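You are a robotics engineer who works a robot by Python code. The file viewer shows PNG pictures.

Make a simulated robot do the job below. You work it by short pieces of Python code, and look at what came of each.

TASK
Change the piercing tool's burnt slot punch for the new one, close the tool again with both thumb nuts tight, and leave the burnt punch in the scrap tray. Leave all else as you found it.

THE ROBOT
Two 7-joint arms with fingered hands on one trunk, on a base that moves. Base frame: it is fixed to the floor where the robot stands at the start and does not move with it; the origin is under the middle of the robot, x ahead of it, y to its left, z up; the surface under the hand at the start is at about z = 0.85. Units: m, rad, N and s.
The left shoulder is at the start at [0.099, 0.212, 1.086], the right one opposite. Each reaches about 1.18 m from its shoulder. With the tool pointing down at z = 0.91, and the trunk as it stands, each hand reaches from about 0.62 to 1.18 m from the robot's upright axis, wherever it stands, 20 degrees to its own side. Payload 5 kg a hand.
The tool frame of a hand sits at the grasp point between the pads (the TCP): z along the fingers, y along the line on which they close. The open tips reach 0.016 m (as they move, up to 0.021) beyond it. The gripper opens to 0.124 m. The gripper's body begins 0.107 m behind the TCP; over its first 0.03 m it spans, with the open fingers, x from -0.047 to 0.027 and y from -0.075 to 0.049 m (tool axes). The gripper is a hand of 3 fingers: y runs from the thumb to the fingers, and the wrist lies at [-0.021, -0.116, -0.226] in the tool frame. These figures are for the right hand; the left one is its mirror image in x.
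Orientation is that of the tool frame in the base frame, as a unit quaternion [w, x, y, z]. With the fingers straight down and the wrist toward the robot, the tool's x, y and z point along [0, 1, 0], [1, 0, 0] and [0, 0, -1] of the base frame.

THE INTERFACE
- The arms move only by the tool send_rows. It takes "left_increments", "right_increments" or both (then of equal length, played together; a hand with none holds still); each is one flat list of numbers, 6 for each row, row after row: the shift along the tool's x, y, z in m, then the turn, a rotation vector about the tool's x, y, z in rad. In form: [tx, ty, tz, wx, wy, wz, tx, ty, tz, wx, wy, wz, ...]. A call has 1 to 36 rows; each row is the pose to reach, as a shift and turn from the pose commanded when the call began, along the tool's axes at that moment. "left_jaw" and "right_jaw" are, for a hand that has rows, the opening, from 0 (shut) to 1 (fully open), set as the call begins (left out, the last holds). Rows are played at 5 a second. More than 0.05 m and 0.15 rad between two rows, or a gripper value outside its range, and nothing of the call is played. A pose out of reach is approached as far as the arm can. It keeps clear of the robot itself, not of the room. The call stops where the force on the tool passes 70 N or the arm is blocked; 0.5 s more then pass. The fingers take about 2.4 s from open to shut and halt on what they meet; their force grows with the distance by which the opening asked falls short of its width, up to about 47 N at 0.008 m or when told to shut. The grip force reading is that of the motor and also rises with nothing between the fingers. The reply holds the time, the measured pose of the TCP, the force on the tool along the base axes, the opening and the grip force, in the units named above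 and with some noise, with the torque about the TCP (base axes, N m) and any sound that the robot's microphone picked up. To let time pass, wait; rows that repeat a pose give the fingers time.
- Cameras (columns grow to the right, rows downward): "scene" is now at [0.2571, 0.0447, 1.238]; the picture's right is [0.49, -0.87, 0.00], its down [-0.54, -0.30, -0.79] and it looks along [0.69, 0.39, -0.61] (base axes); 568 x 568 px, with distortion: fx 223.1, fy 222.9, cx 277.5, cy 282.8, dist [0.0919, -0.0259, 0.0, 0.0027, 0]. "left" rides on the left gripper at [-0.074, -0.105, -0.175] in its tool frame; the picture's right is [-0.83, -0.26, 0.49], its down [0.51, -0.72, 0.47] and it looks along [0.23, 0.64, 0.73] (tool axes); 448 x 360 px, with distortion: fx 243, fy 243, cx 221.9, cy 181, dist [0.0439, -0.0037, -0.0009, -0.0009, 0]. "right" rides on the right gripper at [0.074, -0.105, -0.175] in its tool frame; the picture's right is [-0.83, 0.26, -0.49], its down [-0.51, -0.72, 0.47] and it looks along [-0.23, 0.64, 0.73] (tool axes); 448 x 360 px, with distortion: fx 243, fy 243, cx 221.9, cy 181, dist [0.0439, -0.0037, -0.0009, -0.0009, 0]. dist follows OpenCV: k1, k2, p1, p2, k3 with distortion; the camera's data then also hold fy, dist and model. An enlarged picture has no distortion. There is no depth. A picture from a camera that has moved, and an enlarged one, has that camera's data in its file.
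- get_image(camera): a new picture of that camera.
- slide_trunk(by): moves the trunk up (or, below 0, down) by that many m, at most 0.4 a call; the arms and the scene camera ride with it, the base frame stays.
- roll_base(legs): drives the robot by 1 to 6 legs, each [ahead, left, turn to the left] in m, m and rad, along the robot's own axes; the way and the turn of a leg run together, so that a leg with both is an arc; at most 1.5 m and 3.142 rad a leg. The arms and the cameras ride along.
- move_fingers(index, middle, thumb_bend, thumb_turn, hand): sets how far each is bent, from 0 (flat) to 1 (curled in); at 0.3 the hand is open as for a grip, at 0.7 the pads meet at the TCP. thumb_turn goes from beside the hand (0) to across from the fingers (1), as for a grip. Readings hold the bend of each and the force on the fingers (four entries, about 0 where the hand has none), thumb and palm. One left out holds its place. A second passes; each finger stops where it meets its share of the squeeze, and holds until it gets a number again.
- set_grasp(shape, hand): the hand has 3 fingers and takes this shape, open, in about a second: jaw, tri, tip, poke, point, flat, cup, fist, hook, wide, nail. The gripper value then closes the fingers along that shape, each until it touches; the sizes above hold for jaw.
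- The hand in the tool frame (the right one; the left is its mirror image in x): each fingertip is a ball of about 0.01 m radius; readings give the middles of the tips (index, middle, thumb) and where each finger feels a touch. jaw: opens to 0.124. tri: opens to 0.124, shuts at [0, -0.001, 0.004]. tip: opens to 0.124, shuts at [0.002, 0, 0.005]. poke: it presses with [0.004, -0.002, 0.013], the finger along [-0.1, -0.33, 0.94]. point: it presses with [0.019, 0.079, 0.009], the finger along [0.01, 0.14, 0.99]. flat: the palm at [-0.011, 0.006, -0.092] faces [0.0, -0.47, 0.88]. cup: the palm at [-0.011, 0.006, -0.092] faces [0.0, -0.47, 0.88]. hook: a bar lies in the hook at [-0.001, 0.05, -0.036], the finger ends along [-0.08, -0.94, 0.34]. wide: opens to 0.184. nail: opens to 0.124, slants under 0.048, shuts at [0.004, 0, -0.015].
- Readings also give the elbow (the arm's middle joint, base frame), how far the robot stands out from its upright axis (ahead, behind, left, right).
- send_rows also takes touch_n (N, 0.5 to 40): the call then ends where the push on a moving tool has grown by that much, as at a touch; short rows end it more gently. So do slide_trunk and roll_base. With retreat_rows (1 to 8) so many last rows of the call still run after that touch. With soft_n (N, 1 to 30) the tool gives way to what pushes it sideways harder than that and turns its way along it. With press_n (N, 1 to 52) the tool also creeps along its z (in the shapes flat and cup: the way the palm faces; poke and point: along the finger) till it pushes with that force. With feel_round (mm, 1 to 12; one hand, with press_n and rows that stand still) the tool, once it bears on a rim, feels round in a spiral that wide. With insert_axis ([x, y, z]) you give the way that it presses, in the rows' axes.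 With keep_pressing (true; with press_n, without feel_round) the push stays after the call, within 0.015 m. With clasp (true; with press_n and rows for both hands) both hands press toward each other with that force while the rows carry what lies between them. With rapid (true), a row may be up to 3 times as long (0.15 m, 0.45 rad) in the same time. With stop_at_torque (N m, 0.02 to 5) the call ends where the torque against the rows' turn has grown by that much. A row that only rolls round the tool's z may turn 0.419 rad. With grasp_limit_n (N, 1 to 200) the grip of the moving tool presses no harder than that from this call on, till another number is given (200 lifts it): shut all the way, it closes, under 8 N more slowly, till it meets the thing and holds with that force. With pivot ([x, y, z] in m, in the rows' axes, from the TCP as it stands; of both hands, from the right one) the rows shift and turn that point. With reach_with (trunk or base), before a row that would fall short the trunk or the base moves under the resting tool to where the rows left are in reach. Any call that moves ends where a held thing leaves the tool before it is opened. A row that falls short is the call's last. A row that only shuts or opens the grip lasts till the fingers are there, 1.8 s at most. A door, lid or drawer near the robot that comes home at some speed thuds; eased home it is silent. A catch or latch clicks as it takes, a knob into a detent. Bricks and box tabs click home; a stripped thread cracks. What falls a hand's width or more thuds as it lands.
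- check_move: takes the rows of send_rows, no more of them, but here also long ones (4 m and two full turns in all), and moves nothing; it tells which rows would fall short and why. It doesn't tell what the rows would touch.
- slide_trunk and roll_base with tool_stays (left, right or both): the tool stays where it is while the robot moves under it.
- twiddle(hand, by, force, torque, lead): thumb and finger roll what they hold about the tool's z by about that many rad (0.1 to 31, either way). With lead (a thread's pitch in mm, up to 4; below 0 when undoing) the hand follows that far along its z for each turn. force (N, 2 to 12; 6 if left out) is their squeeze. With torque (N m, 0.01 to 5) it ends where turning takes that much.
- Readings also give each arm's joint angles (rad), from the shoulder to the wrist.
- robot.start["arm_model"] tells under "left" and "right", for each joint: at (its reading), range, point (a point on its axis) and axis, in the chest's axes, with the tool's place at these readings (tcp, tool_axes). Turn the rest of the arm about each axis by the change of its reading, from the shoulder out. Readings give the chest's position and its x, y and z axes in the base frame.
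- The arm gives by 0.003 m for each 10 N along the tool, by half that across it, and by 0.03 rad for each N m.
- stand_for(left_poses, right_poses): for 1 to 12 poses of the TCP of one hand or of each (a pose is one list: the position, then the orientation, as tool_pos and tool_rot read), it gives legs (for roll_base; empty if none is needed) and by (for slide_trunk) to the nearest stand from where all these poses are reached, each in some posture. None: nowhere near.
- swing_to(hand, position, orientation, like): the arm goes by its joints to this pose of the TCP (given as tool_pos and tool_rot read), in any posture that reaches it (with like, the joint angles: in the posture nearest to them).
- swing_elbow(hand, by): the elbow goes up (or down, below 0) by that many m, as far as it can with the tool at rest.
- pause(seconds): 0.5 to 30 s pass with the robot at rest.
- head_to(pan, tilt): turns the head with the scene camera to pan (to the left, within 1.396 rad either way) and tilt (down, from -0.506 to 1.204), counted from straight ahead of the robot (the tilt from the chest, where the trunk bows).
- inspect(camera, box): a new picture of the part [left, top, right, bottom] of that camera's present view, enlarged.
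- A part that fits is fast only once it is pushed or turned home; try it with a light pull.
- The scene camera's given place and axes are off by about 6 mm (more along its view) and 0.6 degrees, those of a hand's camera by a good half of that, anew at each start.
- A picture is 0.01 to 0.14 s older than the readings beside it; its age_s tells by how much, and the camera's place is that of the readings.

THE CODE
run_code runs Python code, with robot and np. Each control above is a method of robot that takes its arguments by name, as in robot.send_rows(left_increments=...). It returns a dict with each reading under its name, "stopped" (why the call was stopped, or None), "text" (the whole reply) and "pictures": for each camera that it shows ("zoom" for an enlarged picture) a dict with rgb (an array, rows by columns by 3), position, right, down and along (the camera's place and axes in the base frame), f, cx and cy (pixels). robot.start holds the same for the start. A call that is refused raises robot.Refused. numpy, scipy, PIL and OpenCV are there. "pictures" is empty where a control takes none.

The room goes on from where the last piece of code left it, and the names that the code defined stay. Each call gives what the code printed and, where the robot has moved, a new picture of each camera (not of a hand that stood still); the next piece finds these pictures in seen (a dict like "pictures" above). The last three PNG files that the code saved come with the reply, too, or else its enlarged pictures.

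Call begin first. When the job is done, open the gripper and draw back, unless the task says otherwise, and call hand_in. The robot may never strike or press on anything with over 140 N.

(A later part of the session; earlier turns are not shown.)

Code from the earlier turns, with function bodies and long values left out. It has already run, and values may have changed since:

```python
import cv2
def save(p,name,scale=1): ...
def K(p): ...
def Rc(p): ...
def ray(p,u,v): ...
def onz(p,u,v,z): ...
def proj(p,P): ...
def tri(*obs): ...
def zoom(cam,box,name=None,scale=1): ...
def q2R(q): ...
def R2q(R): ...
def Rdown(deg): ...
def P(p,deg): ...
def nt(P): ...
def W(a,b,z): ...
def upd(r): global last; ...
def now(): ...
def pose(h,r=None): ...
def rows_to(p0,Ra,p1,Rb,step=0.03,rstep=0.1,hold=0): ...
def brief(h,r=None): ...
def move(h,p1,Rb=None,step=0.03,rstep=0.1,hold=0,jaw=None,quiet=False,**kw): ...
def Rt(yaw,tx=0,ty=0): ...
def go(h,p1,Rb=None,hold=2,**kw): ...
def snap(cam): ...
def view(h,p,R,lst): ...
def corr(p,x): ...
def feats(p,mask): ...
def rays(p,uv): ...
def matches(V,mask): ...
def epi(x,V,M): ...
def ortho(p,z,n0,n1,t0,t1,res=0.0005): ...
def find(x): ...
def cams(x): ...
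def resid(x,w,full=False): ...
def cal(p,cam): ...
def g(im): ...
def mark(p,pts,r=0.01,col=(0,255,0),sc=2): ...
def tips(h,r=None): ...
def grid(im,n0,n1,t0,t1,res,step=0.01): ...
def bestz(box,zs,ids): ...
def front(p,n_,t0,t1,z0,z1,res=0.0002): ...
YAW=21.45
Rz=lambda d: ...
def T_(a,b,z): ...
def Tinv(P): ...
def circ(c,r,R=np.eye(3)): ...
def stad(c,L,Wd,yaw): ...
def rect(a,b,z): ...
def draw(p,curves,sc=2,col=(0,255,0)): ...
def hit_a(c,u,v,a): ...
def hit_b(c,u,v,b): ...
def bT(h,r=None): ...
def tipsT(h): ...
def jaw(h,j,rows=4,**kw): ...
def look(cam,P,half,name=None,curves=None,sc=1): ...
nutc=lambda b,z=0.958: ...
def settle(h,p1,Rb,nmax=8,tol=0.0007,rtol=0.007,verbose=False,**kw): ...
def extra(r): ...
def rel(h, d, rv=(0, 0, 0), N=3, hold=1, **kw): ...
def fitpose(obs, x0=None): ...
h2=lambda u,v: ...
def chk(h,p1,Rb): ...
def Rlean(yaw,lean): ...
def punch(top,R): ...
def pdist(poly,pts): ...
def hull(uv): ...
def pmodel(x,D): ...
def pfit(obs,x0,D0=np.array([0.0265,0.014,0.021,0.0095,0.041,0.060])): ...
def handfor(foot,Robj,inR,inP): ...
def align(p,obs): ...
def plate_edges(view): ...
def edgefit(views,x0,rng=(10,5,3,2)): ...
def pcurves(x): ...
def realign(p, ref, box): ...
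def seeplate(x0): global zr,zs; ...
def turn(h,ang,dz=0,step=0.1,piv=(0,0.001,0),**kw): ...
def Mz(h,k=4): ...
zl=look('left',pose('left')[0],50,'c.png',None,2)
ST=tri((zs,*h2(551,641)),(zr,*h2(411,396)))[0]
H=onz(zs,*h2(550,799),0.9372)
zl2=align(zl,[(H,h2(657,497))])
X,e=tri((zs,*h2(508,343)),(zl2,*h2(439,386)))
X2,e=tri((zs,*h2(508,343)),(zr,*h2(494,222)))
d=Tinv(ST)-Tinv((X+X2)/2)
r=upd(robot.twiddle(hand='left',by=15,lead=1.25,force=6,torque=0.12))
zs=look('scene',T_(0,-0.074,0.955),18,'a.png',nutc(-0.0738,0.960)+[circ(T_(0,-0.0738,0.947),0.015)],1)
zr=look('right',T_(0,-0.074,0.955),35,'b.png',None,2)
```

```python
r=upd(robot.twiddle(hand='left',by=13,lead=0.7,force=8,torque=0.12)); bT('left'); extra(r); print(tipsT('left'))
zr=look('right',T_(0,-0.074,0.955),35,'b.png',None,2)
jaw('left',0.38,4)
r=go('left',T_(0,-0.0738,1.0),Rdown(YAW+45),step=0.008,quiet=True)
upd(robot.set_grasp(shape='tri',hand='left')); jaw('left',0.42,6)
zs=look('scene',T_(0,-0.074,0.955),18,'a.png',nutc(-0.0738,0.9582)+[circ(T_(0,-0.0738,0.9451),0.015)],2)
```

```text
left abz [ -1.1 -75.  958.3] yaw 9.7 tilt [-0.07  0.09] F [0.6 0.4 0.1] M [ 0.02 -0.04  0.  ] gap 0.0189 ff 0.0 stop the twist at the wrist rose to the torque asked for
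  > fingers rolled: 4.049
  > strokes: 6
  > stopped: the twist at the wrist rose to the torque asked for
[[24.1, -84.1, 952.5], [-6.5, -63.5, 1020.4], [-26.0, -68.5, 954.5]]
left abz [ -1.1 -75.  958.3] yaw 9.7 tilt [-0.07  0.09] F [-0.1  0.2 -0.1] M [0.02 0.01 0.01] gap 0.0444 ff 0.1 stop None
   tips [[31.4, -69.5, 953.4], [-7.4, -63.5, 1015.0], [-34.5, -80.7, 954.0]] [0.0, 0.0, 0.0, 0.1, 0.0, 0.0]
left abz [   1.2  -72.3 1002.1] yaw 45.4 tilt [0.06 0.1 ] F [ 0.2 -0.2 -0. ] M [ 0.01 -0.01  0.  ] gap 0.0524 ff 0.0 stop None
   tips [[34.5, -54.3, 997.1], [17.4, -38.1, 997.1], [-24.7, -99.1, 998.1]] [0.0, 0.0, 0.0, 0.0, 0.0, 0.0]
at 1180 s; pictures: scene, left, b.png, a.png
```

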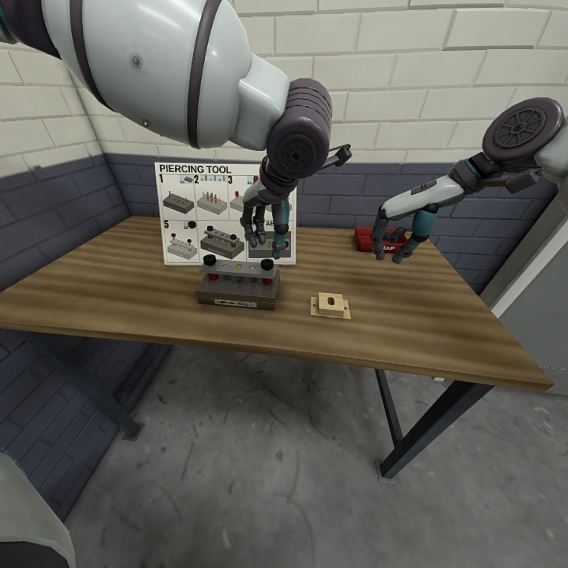

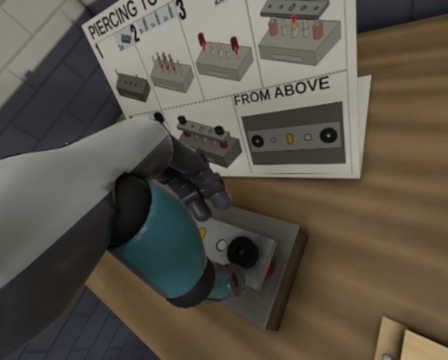

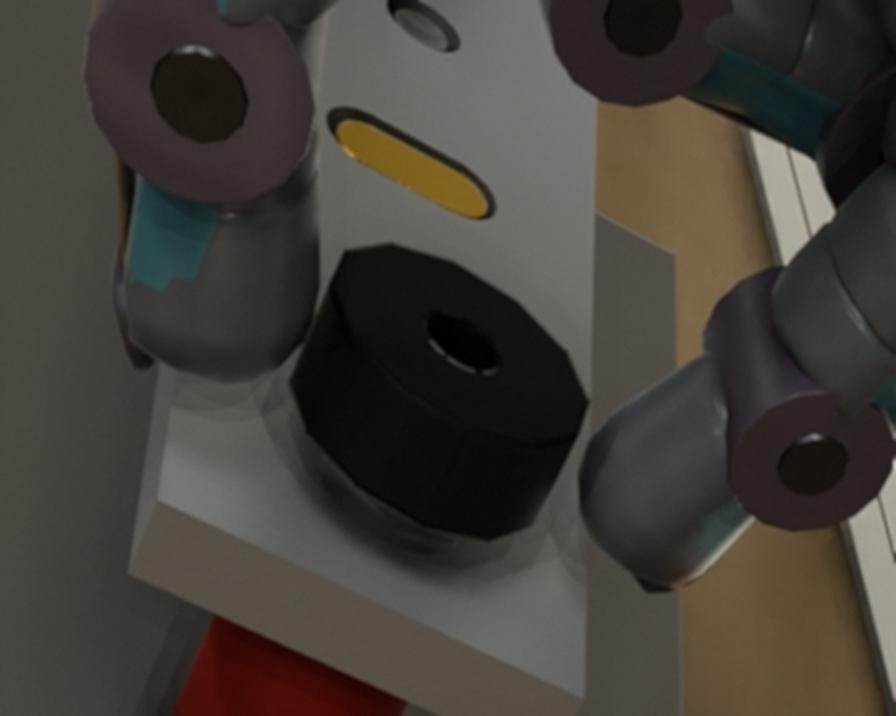

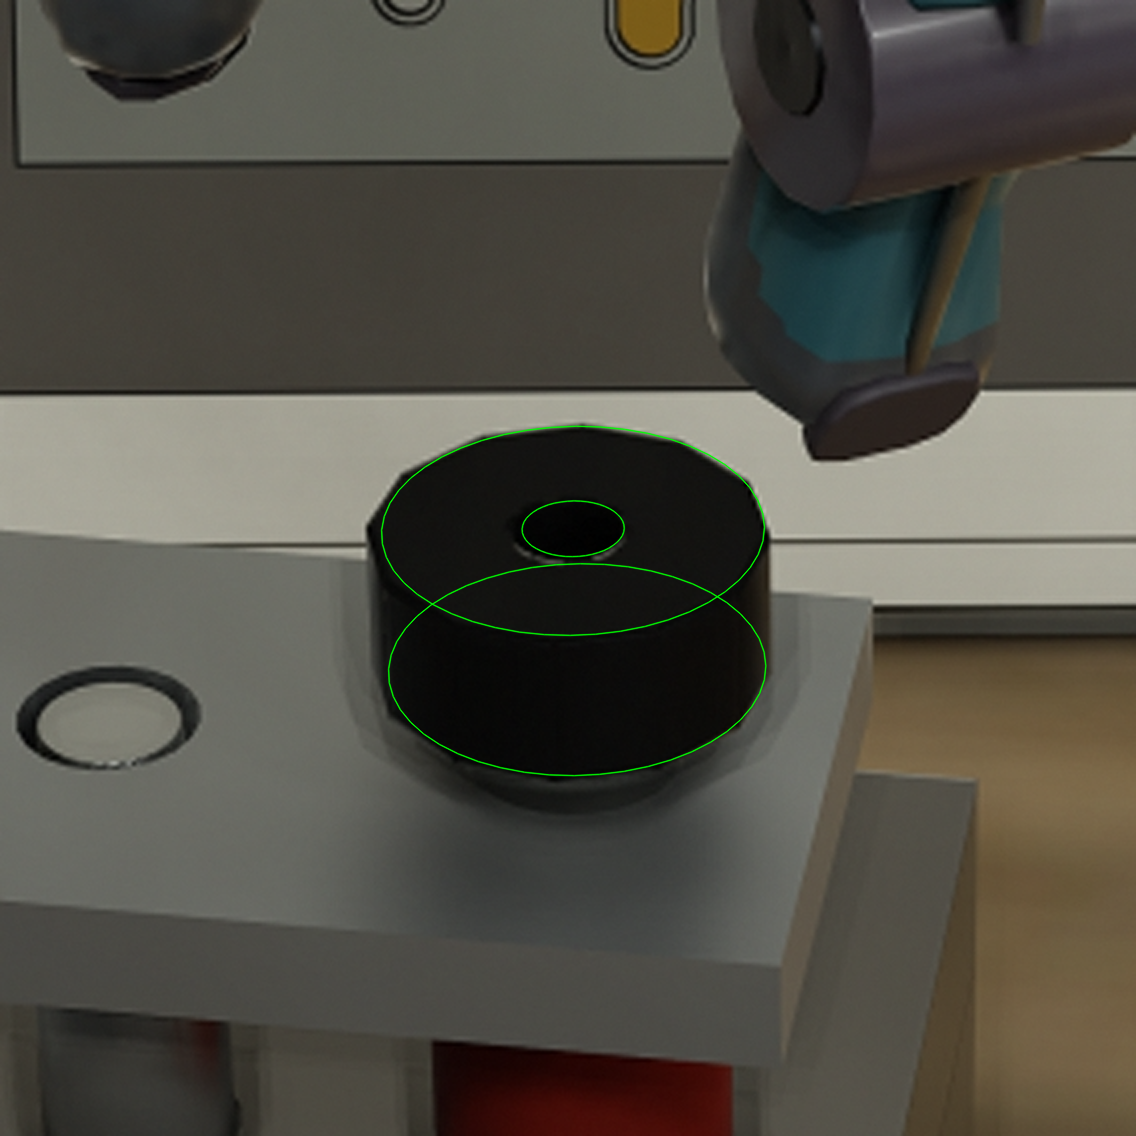

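```python
zb0=zs
Rs=Rdown(YAW+45)
settle('left',T_(0,-0.0738,0.957)-Rs@[0.001,0.001,0],Rs,step=0.008,touch_n=4,nmax=5)
jaw('left',0.0,10,grasp_limit_n=30)
print('M0',Mz('left'))
for i in range(8):
    r=turn('left',0.08,0,step=0.04,piv=(0.001,0.001,0),stop_at_torque=0.25); m_=Mz('left',3); print('     Mz',m_)
    if r['stopped'] or abs(m_)>0.27: break
jaw('left',0.42,6)
r=rel('left',[0,0,0.045],N=6,hold=1,touch_n=5)
r=go('left',T_(0,0.0738,1.002),Rdown(YAW+35),step=0.015,quiet=True); now()
zb1=look('scene',T_(0,-0.074,0.955),18)
def nuttop(p,b,z=0.958):
    s=np.arange(-0.02,0.02,0.0001); B,A=np.meshgrid(-s,-s); Pp=np.array([T_(a_,b+b_,z) for a_,b_ in zip(A.ravel(),B.ravel())])
    uv=proj(p,Pp).reshape(A.shape+(2,)).astype(np.float32); im=cv2.remap(p['rgb'],uv[...,0],uv[...,1],cv2.INTER_CUBIC)
    return (255*(im/255.)**0.55).astype(np.uint8)
save(np.hstack([nuttop(zb0,-0.0738),nuttop(zb1,-0.0738)]),'a.png')
```

```text
[4] left abz [ -0.1 -74.5 957.1] yaw 45.1 tilt [-0.38 -0.16] F [ 0.2 -0.2  0.4] M [-0.01  0.02 -0.01] gap 0.0524 ff 0.0 stop None
left abz [ -0.4 -74.8 956.8] yaw 45.1 tilt [-0.28 -0.23] F [-0.2 -0.2 -0. ] M [-0.02 -0.   -0.09] gap 0.021 ff 30.3 stop None
   tips [[22.0, -68.7, 951.1], [3.7, -52.6, 951.7], [-16.3, -90.7, 953.7]] [12.3, 12.6, 0.0, 0.0, 26.5, 0.1]
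M0 -0.07
left abz [  0.  -73.4 956.4] yaw 40.6 tilt [ 0.05 -0.32] F [-0.7  1.2 -0. ] M [0.07 0.01 0.01] gap 0.0201 ff 29.8 stop None
     Mz 0.04
left abz [ -0.  -73.2 956.4] yaw 35.9 tilt [ 0.27 -0.21] F [-0.2  2.   0.6] M [ 0.01 -0.01  0.08] gap 0.0192 ff 30.0 stop None
     Mz 0.187
left abz [ -1.9 -72.5 957.4] yaw 31.7 tilt [ 0.03 -0.32] F [-3.9  3.8  0.6] M [0.04 0.01 0.21] gap 0.0202 ff 30.1 stop None
     Mz 0.177
left abz [ -2.2 -72.1 957.5] yaw 27.2 tilt [-0.07 -0.25] F [-1.5  4.2  0.6] M [0.  0.  0.2] gap 0.0191 ff 29.9 stop None
     Mz 0.167
left abz [ -2.2 -72.4 957.5] yaw 22.5 tilt [0.16 0.  ] F [-1.9  4.  -0.1] M [ 0.01 -0.02  0.18] gap 0.0197 ff 30.4 stop None
     Mz 0.22
left abz [ -2.1 -72.5 957.5] yaw 17.7 tilt [ 0.24 -0.25] F [-3.8  5.9  0.1] M [ 0.01 -0.01  0.22] gap 0.0201 ff 30.3 stop None
     Mz 0.22
left abz [ -2.1 -72.5 957.7] yaw 13.5 tilt [ 0.24 -0.1 ] F [-1.2  3.6 -0.5] M [0.04 0.   0.26] gap 0.0191 ff 29.9 stop None
     Mz 0.253
left abz [ -2.1 -72.3 957.6] yaw 9.1 tilt [-0.16  0.02] F [-0.9  4.4  0.7] M [ 0.02 -0.06  0.27] gap 0.0191 ff 30.3 stop None
     Mz 0.27
left abz [ -0.8 -72.  956.3] yaw 9.5 tilt [ 0.16 -0.02] F [0.2 0.  0.1] M [0.01 0.02 0.01] gap 0.0527 ff 0.0 stop None
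   tips [[36.3, -77.9, 951.8], [32.8, -53.6, 951.6], [-36.6, -78.6, 952.1]] [0.1, 0.0, 0.0, 0.0, 0.0, 0.1]
left abz [  -1.9  -73.7 1002.5] yaw 8.1 tilt [ 0.3 -0.2] F [ 0.1 -0.  -0.3] M [ 0.04 -0.01 -0.03] gap 0.0527 ff 0.1 stop None
at 1223 s; pictures: scene, left, a.png
```

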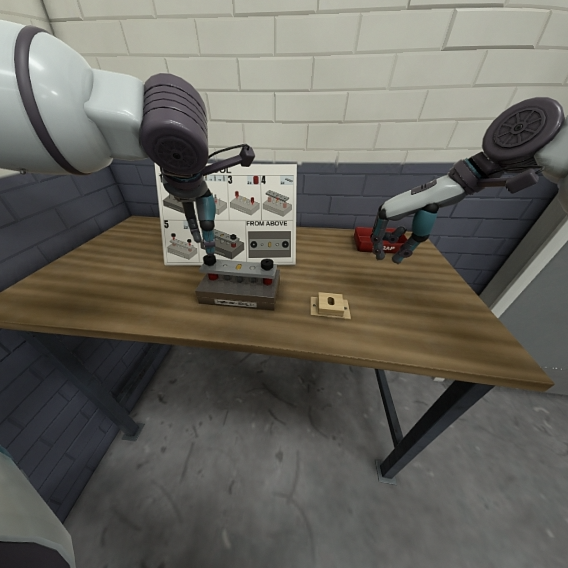

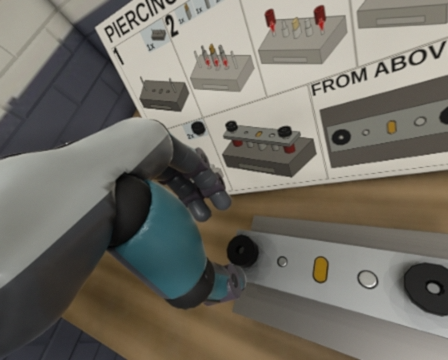

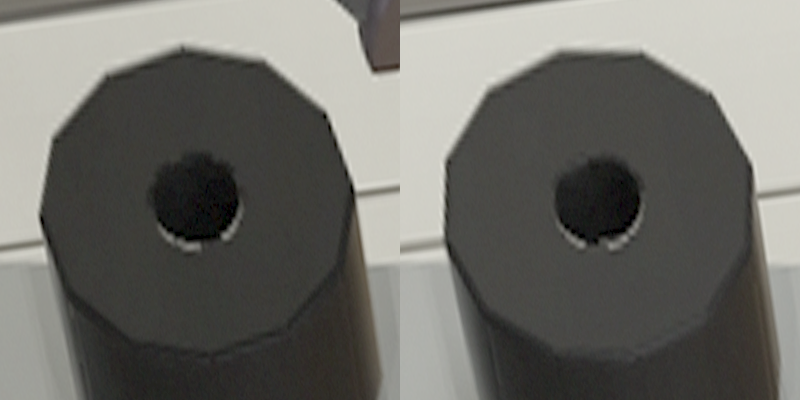

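```python
r=go('left',T_(0,0.0738,1.02),Rdown(YAW+45),step=0.015,quiet=True); now()
zb0=look('scene',T_(0,0.074,0.955),18)
settle('left',T_(0,0.0738,0.957)-Rs@[0.001,0.001,0],Rs,step=0.008,touch_n=4,nmax=5)
jaw('left',0.0,10,grasp_limit_n=30)
print('M0',Mz('left'))
for i in range(7):
    r=turn('left',0.07,0,step=0.035,piv=(0.001,0.001,0),stop_at_torque=0.25); m_=Mz('left',3); print('     Mz',m_)
    if r['stopped'] or abs(m_)>0.265: break
jaw('left',0.42,6)
r=rel('left',[0,0,0.065],N=8,hold=1,touch_n=5); now()
zb1=look('scene',T_(0,0.074,0.955),18)
save(np.hstack([nuttop(zb0,0.0738),nuttop(zb1,0.0738)]),'a.png')
```

```text
[3] left abz [ -0.4  72.7 957.2] yaw 45.1 tilt [-0.29  0.19] F [ 0.1 -0.3 -0.2] M [0.01 0.01 0.03] gap 0.0527 ff 0.0 stop None
left abz [ -0.2  72.5 957. ] yaw 45.1 tilt [-0.23  0.28] F [ 0.6 -0.4  0. ] M [ 0.01 -0.01 -0.03] gap 0.0219 ff 21.0 stop None
   tips [[22.1, 77.9, 953.0], [5.6, 95.9, 953.2], [-14.2, 56.6, 953.9]] [8.2, 10.5, 0.0, 0.0, 17.7, 0.1]
M0 0.04
left abz [ -0.7  73.  956.9] yaw 41.1 tilt [-0.35  0.1 ] F [ 0.1 -0.1  0.3] M [0.03 0.06 0.19] gap 0.0206 ff 30.2 stop None
     Mz 0.207
left abz [ -0.7  72.7 957. ] yaw 37.4 tilt [-0.27  0.21] F [-0.6  2.  -0.1] M [ 0.03 -0.02  0.27] gap 0.0204 ff 30.0 stop None
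     Mz 0.26
left abz [ -0.7  72.5 957. ] yaw 33.2 tilt [-0.09  0.07] F [-0.9  0.2 -0.2] M [ 0.07 -0.03  0.26] gap 0.0205 ff 30.1 stop None
     Mz 0.263
left abz [ -0.8  72.5 957. ] yaw 29.4 tilt [-0.24 -0.1 ] F [ 0.2 -0.3  0.3] M [ 0.05 -0.01  0.3 ] gap 0.0202 ff 29.8 stop None
     Mz 0.297
left abz [ -0.7  72.6 957. ] yaw 28.8 tilt [-0.24 -0.1 ] F [0.  0.2 0.3] M [0.   0.03 0.03] gap 0.0512 ff 0.1 stop None
   tips [[36.7, 77.7, 951.2], [24.9, 100.3, 951.8], [-33.6, 54.4, 952.7]] [0.0, 0.1, 0.0, 0.0, 0.0, 0.0]
left abz [  -1.3   72.3 1022.1] yaw 28.8 tilt [-0.24 -0.1 ] F [0.4 0.8 1. ] M [0.01 0.01 0.02] gap 0.0512 ff 0.1 stop None
at 1253 s; pictures: scene, left, a.png
```

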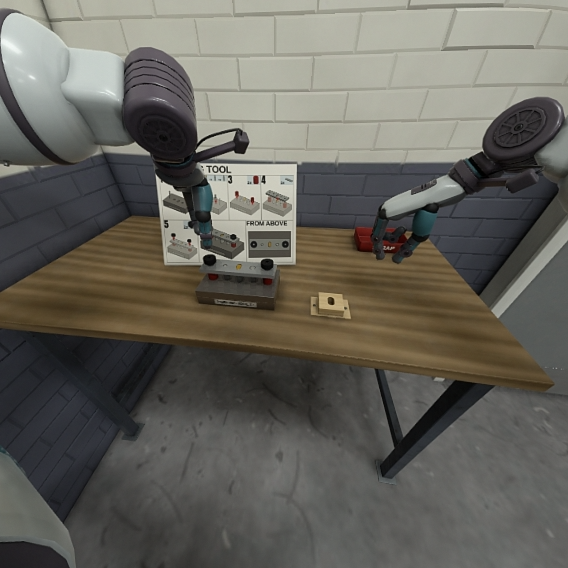

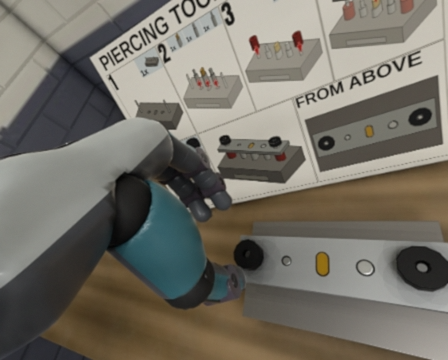

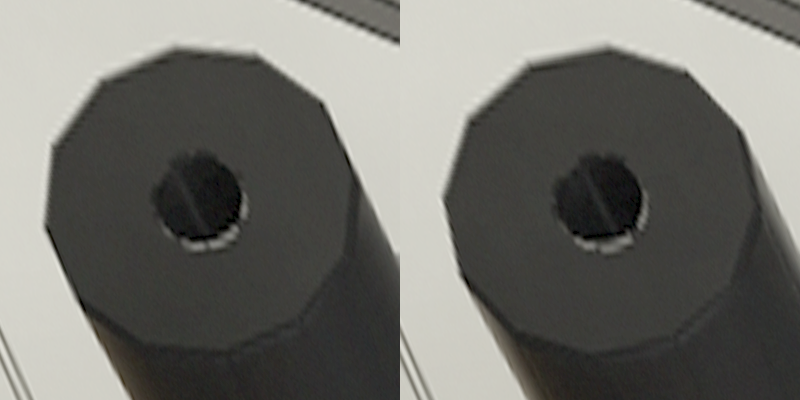

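```python
r=go('left',T_(-0.02,0.11,1.04),Rdown(YAW+25),step=0.02,quiet=True); now()
zl=look('left',T_(0,0,0.937),110,'b.png',None,2)
r=go('left',T_(-0.08,0.25,1.09),Rdown(YAW),step=0.02,quiet=True); bT('left'); print(nt(r['left_elbow']))
r=go('right',W(0.68,-0.25,1.10),Rdown(YAW+20),step=0.02,quiet=True); bT('right')
for h in ('left','right'):
    upd(robot.set_grasp(shape='jaw',hand=h)); jaw(h,1.0,8)
now()
cur=[rect(0.052,0.1892,0.937),rect(0.119,0.199,0.8955)]+nutc(0.0738,0.9582)+nutc(-0.0738,0.9582)
zs=look('scene',T_(0,0,0.92),48,'a.png',cur,2)
tray=[np.array([W(0.9755,-0.2318,0.8903),W(0.9785,-0.3877,0.8903),W(1.0885,-0.3873,0.8903),W(1.0903,-0.2324,0.8903),W(0.9755,-0.2318,0.8903)])]
zr=look('right',W(1.03,-0.31,0.87),60,'c.png',tray,2)
```

```text
left abz [ -78.9  250.4 1090.3] yaw -0.3 tilt [ 0.22 -0.13] F [-0.3  0.2  0.5] M [0.04 0.01 0.02] gap 0.0512 ff 0.2 stop None
[0.3055 0.6024 0.9815]
right abz [ -25.8 -367.4 1098.4] yaw 19.6 tilt [-0.08  0.08] F [-0.4  0.2  0.4] M [0.   0.03 0.  ] gap 0.0127 ff 0.1 stop None
left abz [ -79.1  250.6 1090.3] yaw -0.3 tilt [ 0.06 -0.09] F [ 0.2 -0.   0. ] M [-0.04 -0.01  0.02] gap 0.1228 ff 0.0 stop None
   tips [[-8.2, 242.7, 1086.1], [-7.2, 266.5, 1086.0], [-151.7, 250.8, 1088.7]] [0.0, 0.0, 0.0, 0.1, 0.0, 0.1]
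right abz [ -26.1 -367.  1098.7] yaw 19.8 tilt [0. 0.] F [-0.2 -0.1 -0. ] M [ 0.04  0.02 -0.02] gap 0.1229 ff 0.0 stop None
   tips [[33.5, -335.7, 1093.7], [45.8, -357.5, 1093.8], [-94.8, -391.2, 1096.7]] [0.0, 0.1, 0.0, 0.0, 0.1, 0.0]
at 1267 s; pictures: scene, right, left, b.png, a.png, c.png
```

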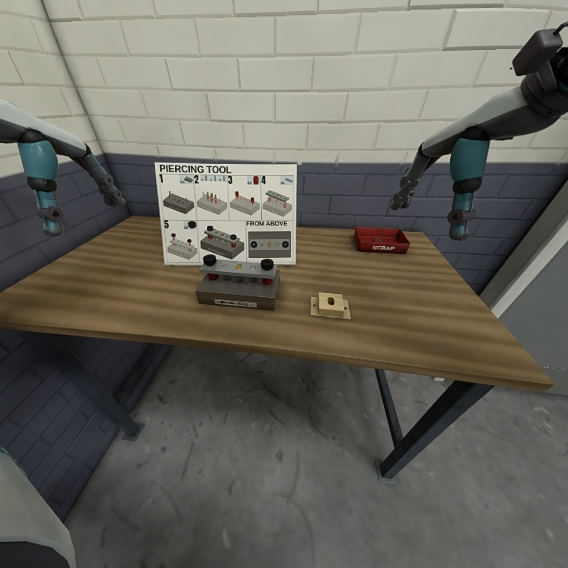

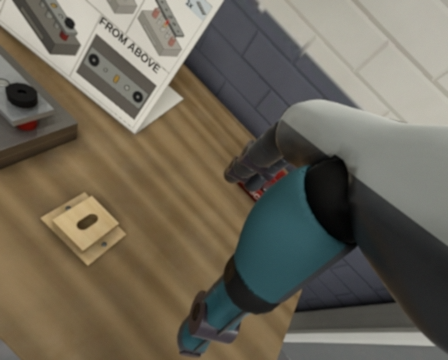

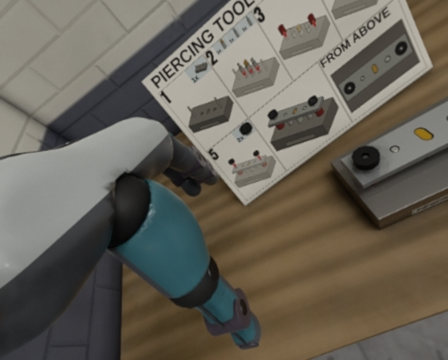

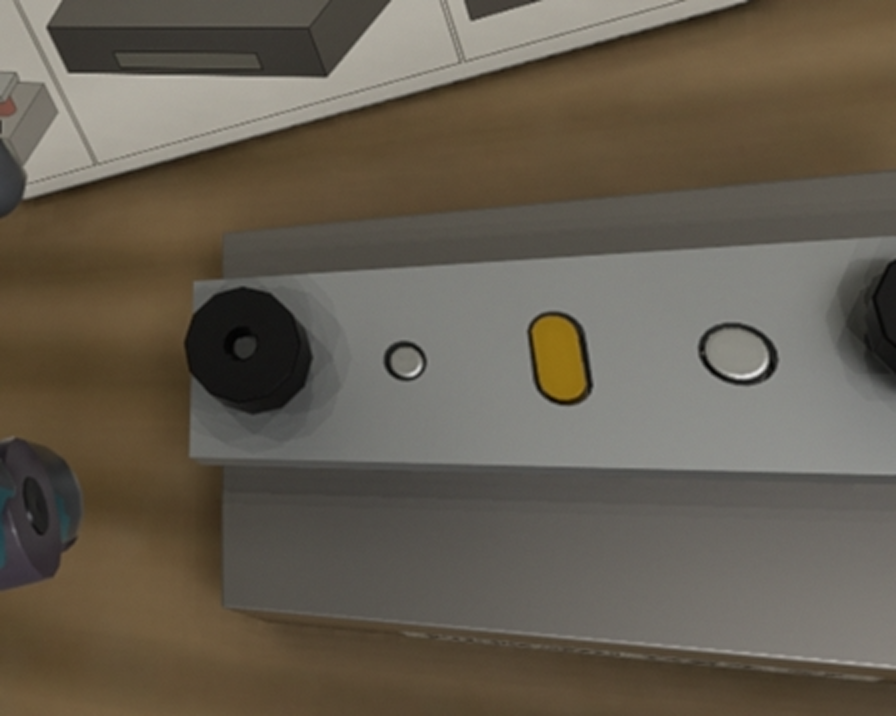

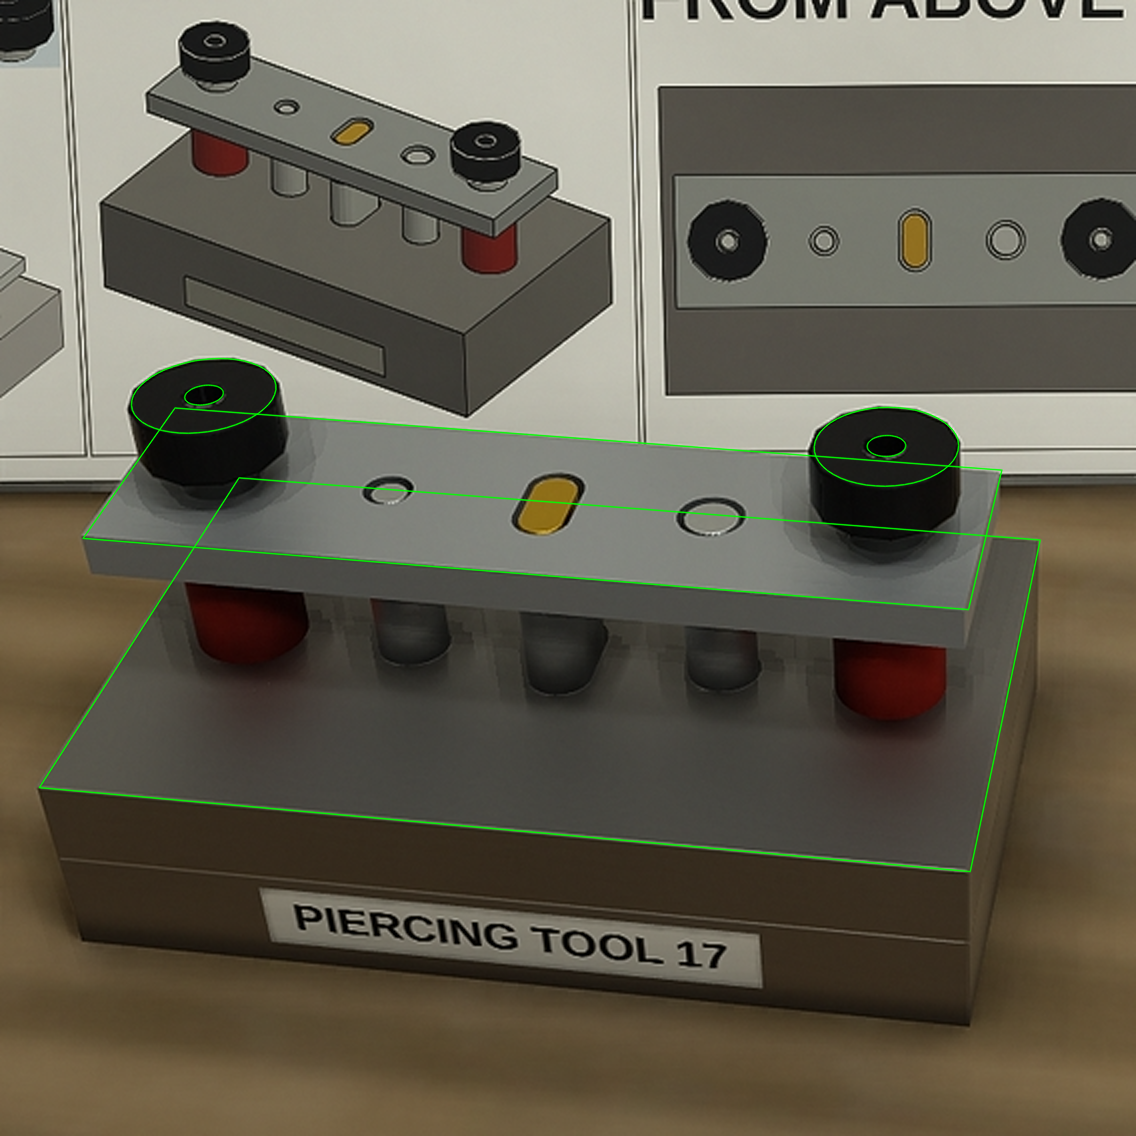

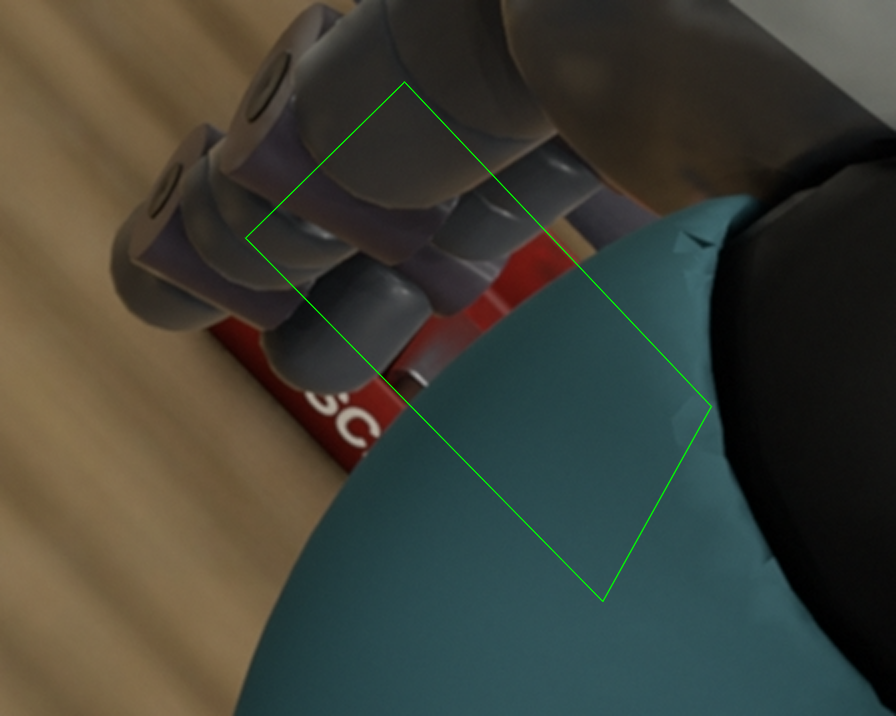

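Request:
hand_in()

```text
Handed in.
```

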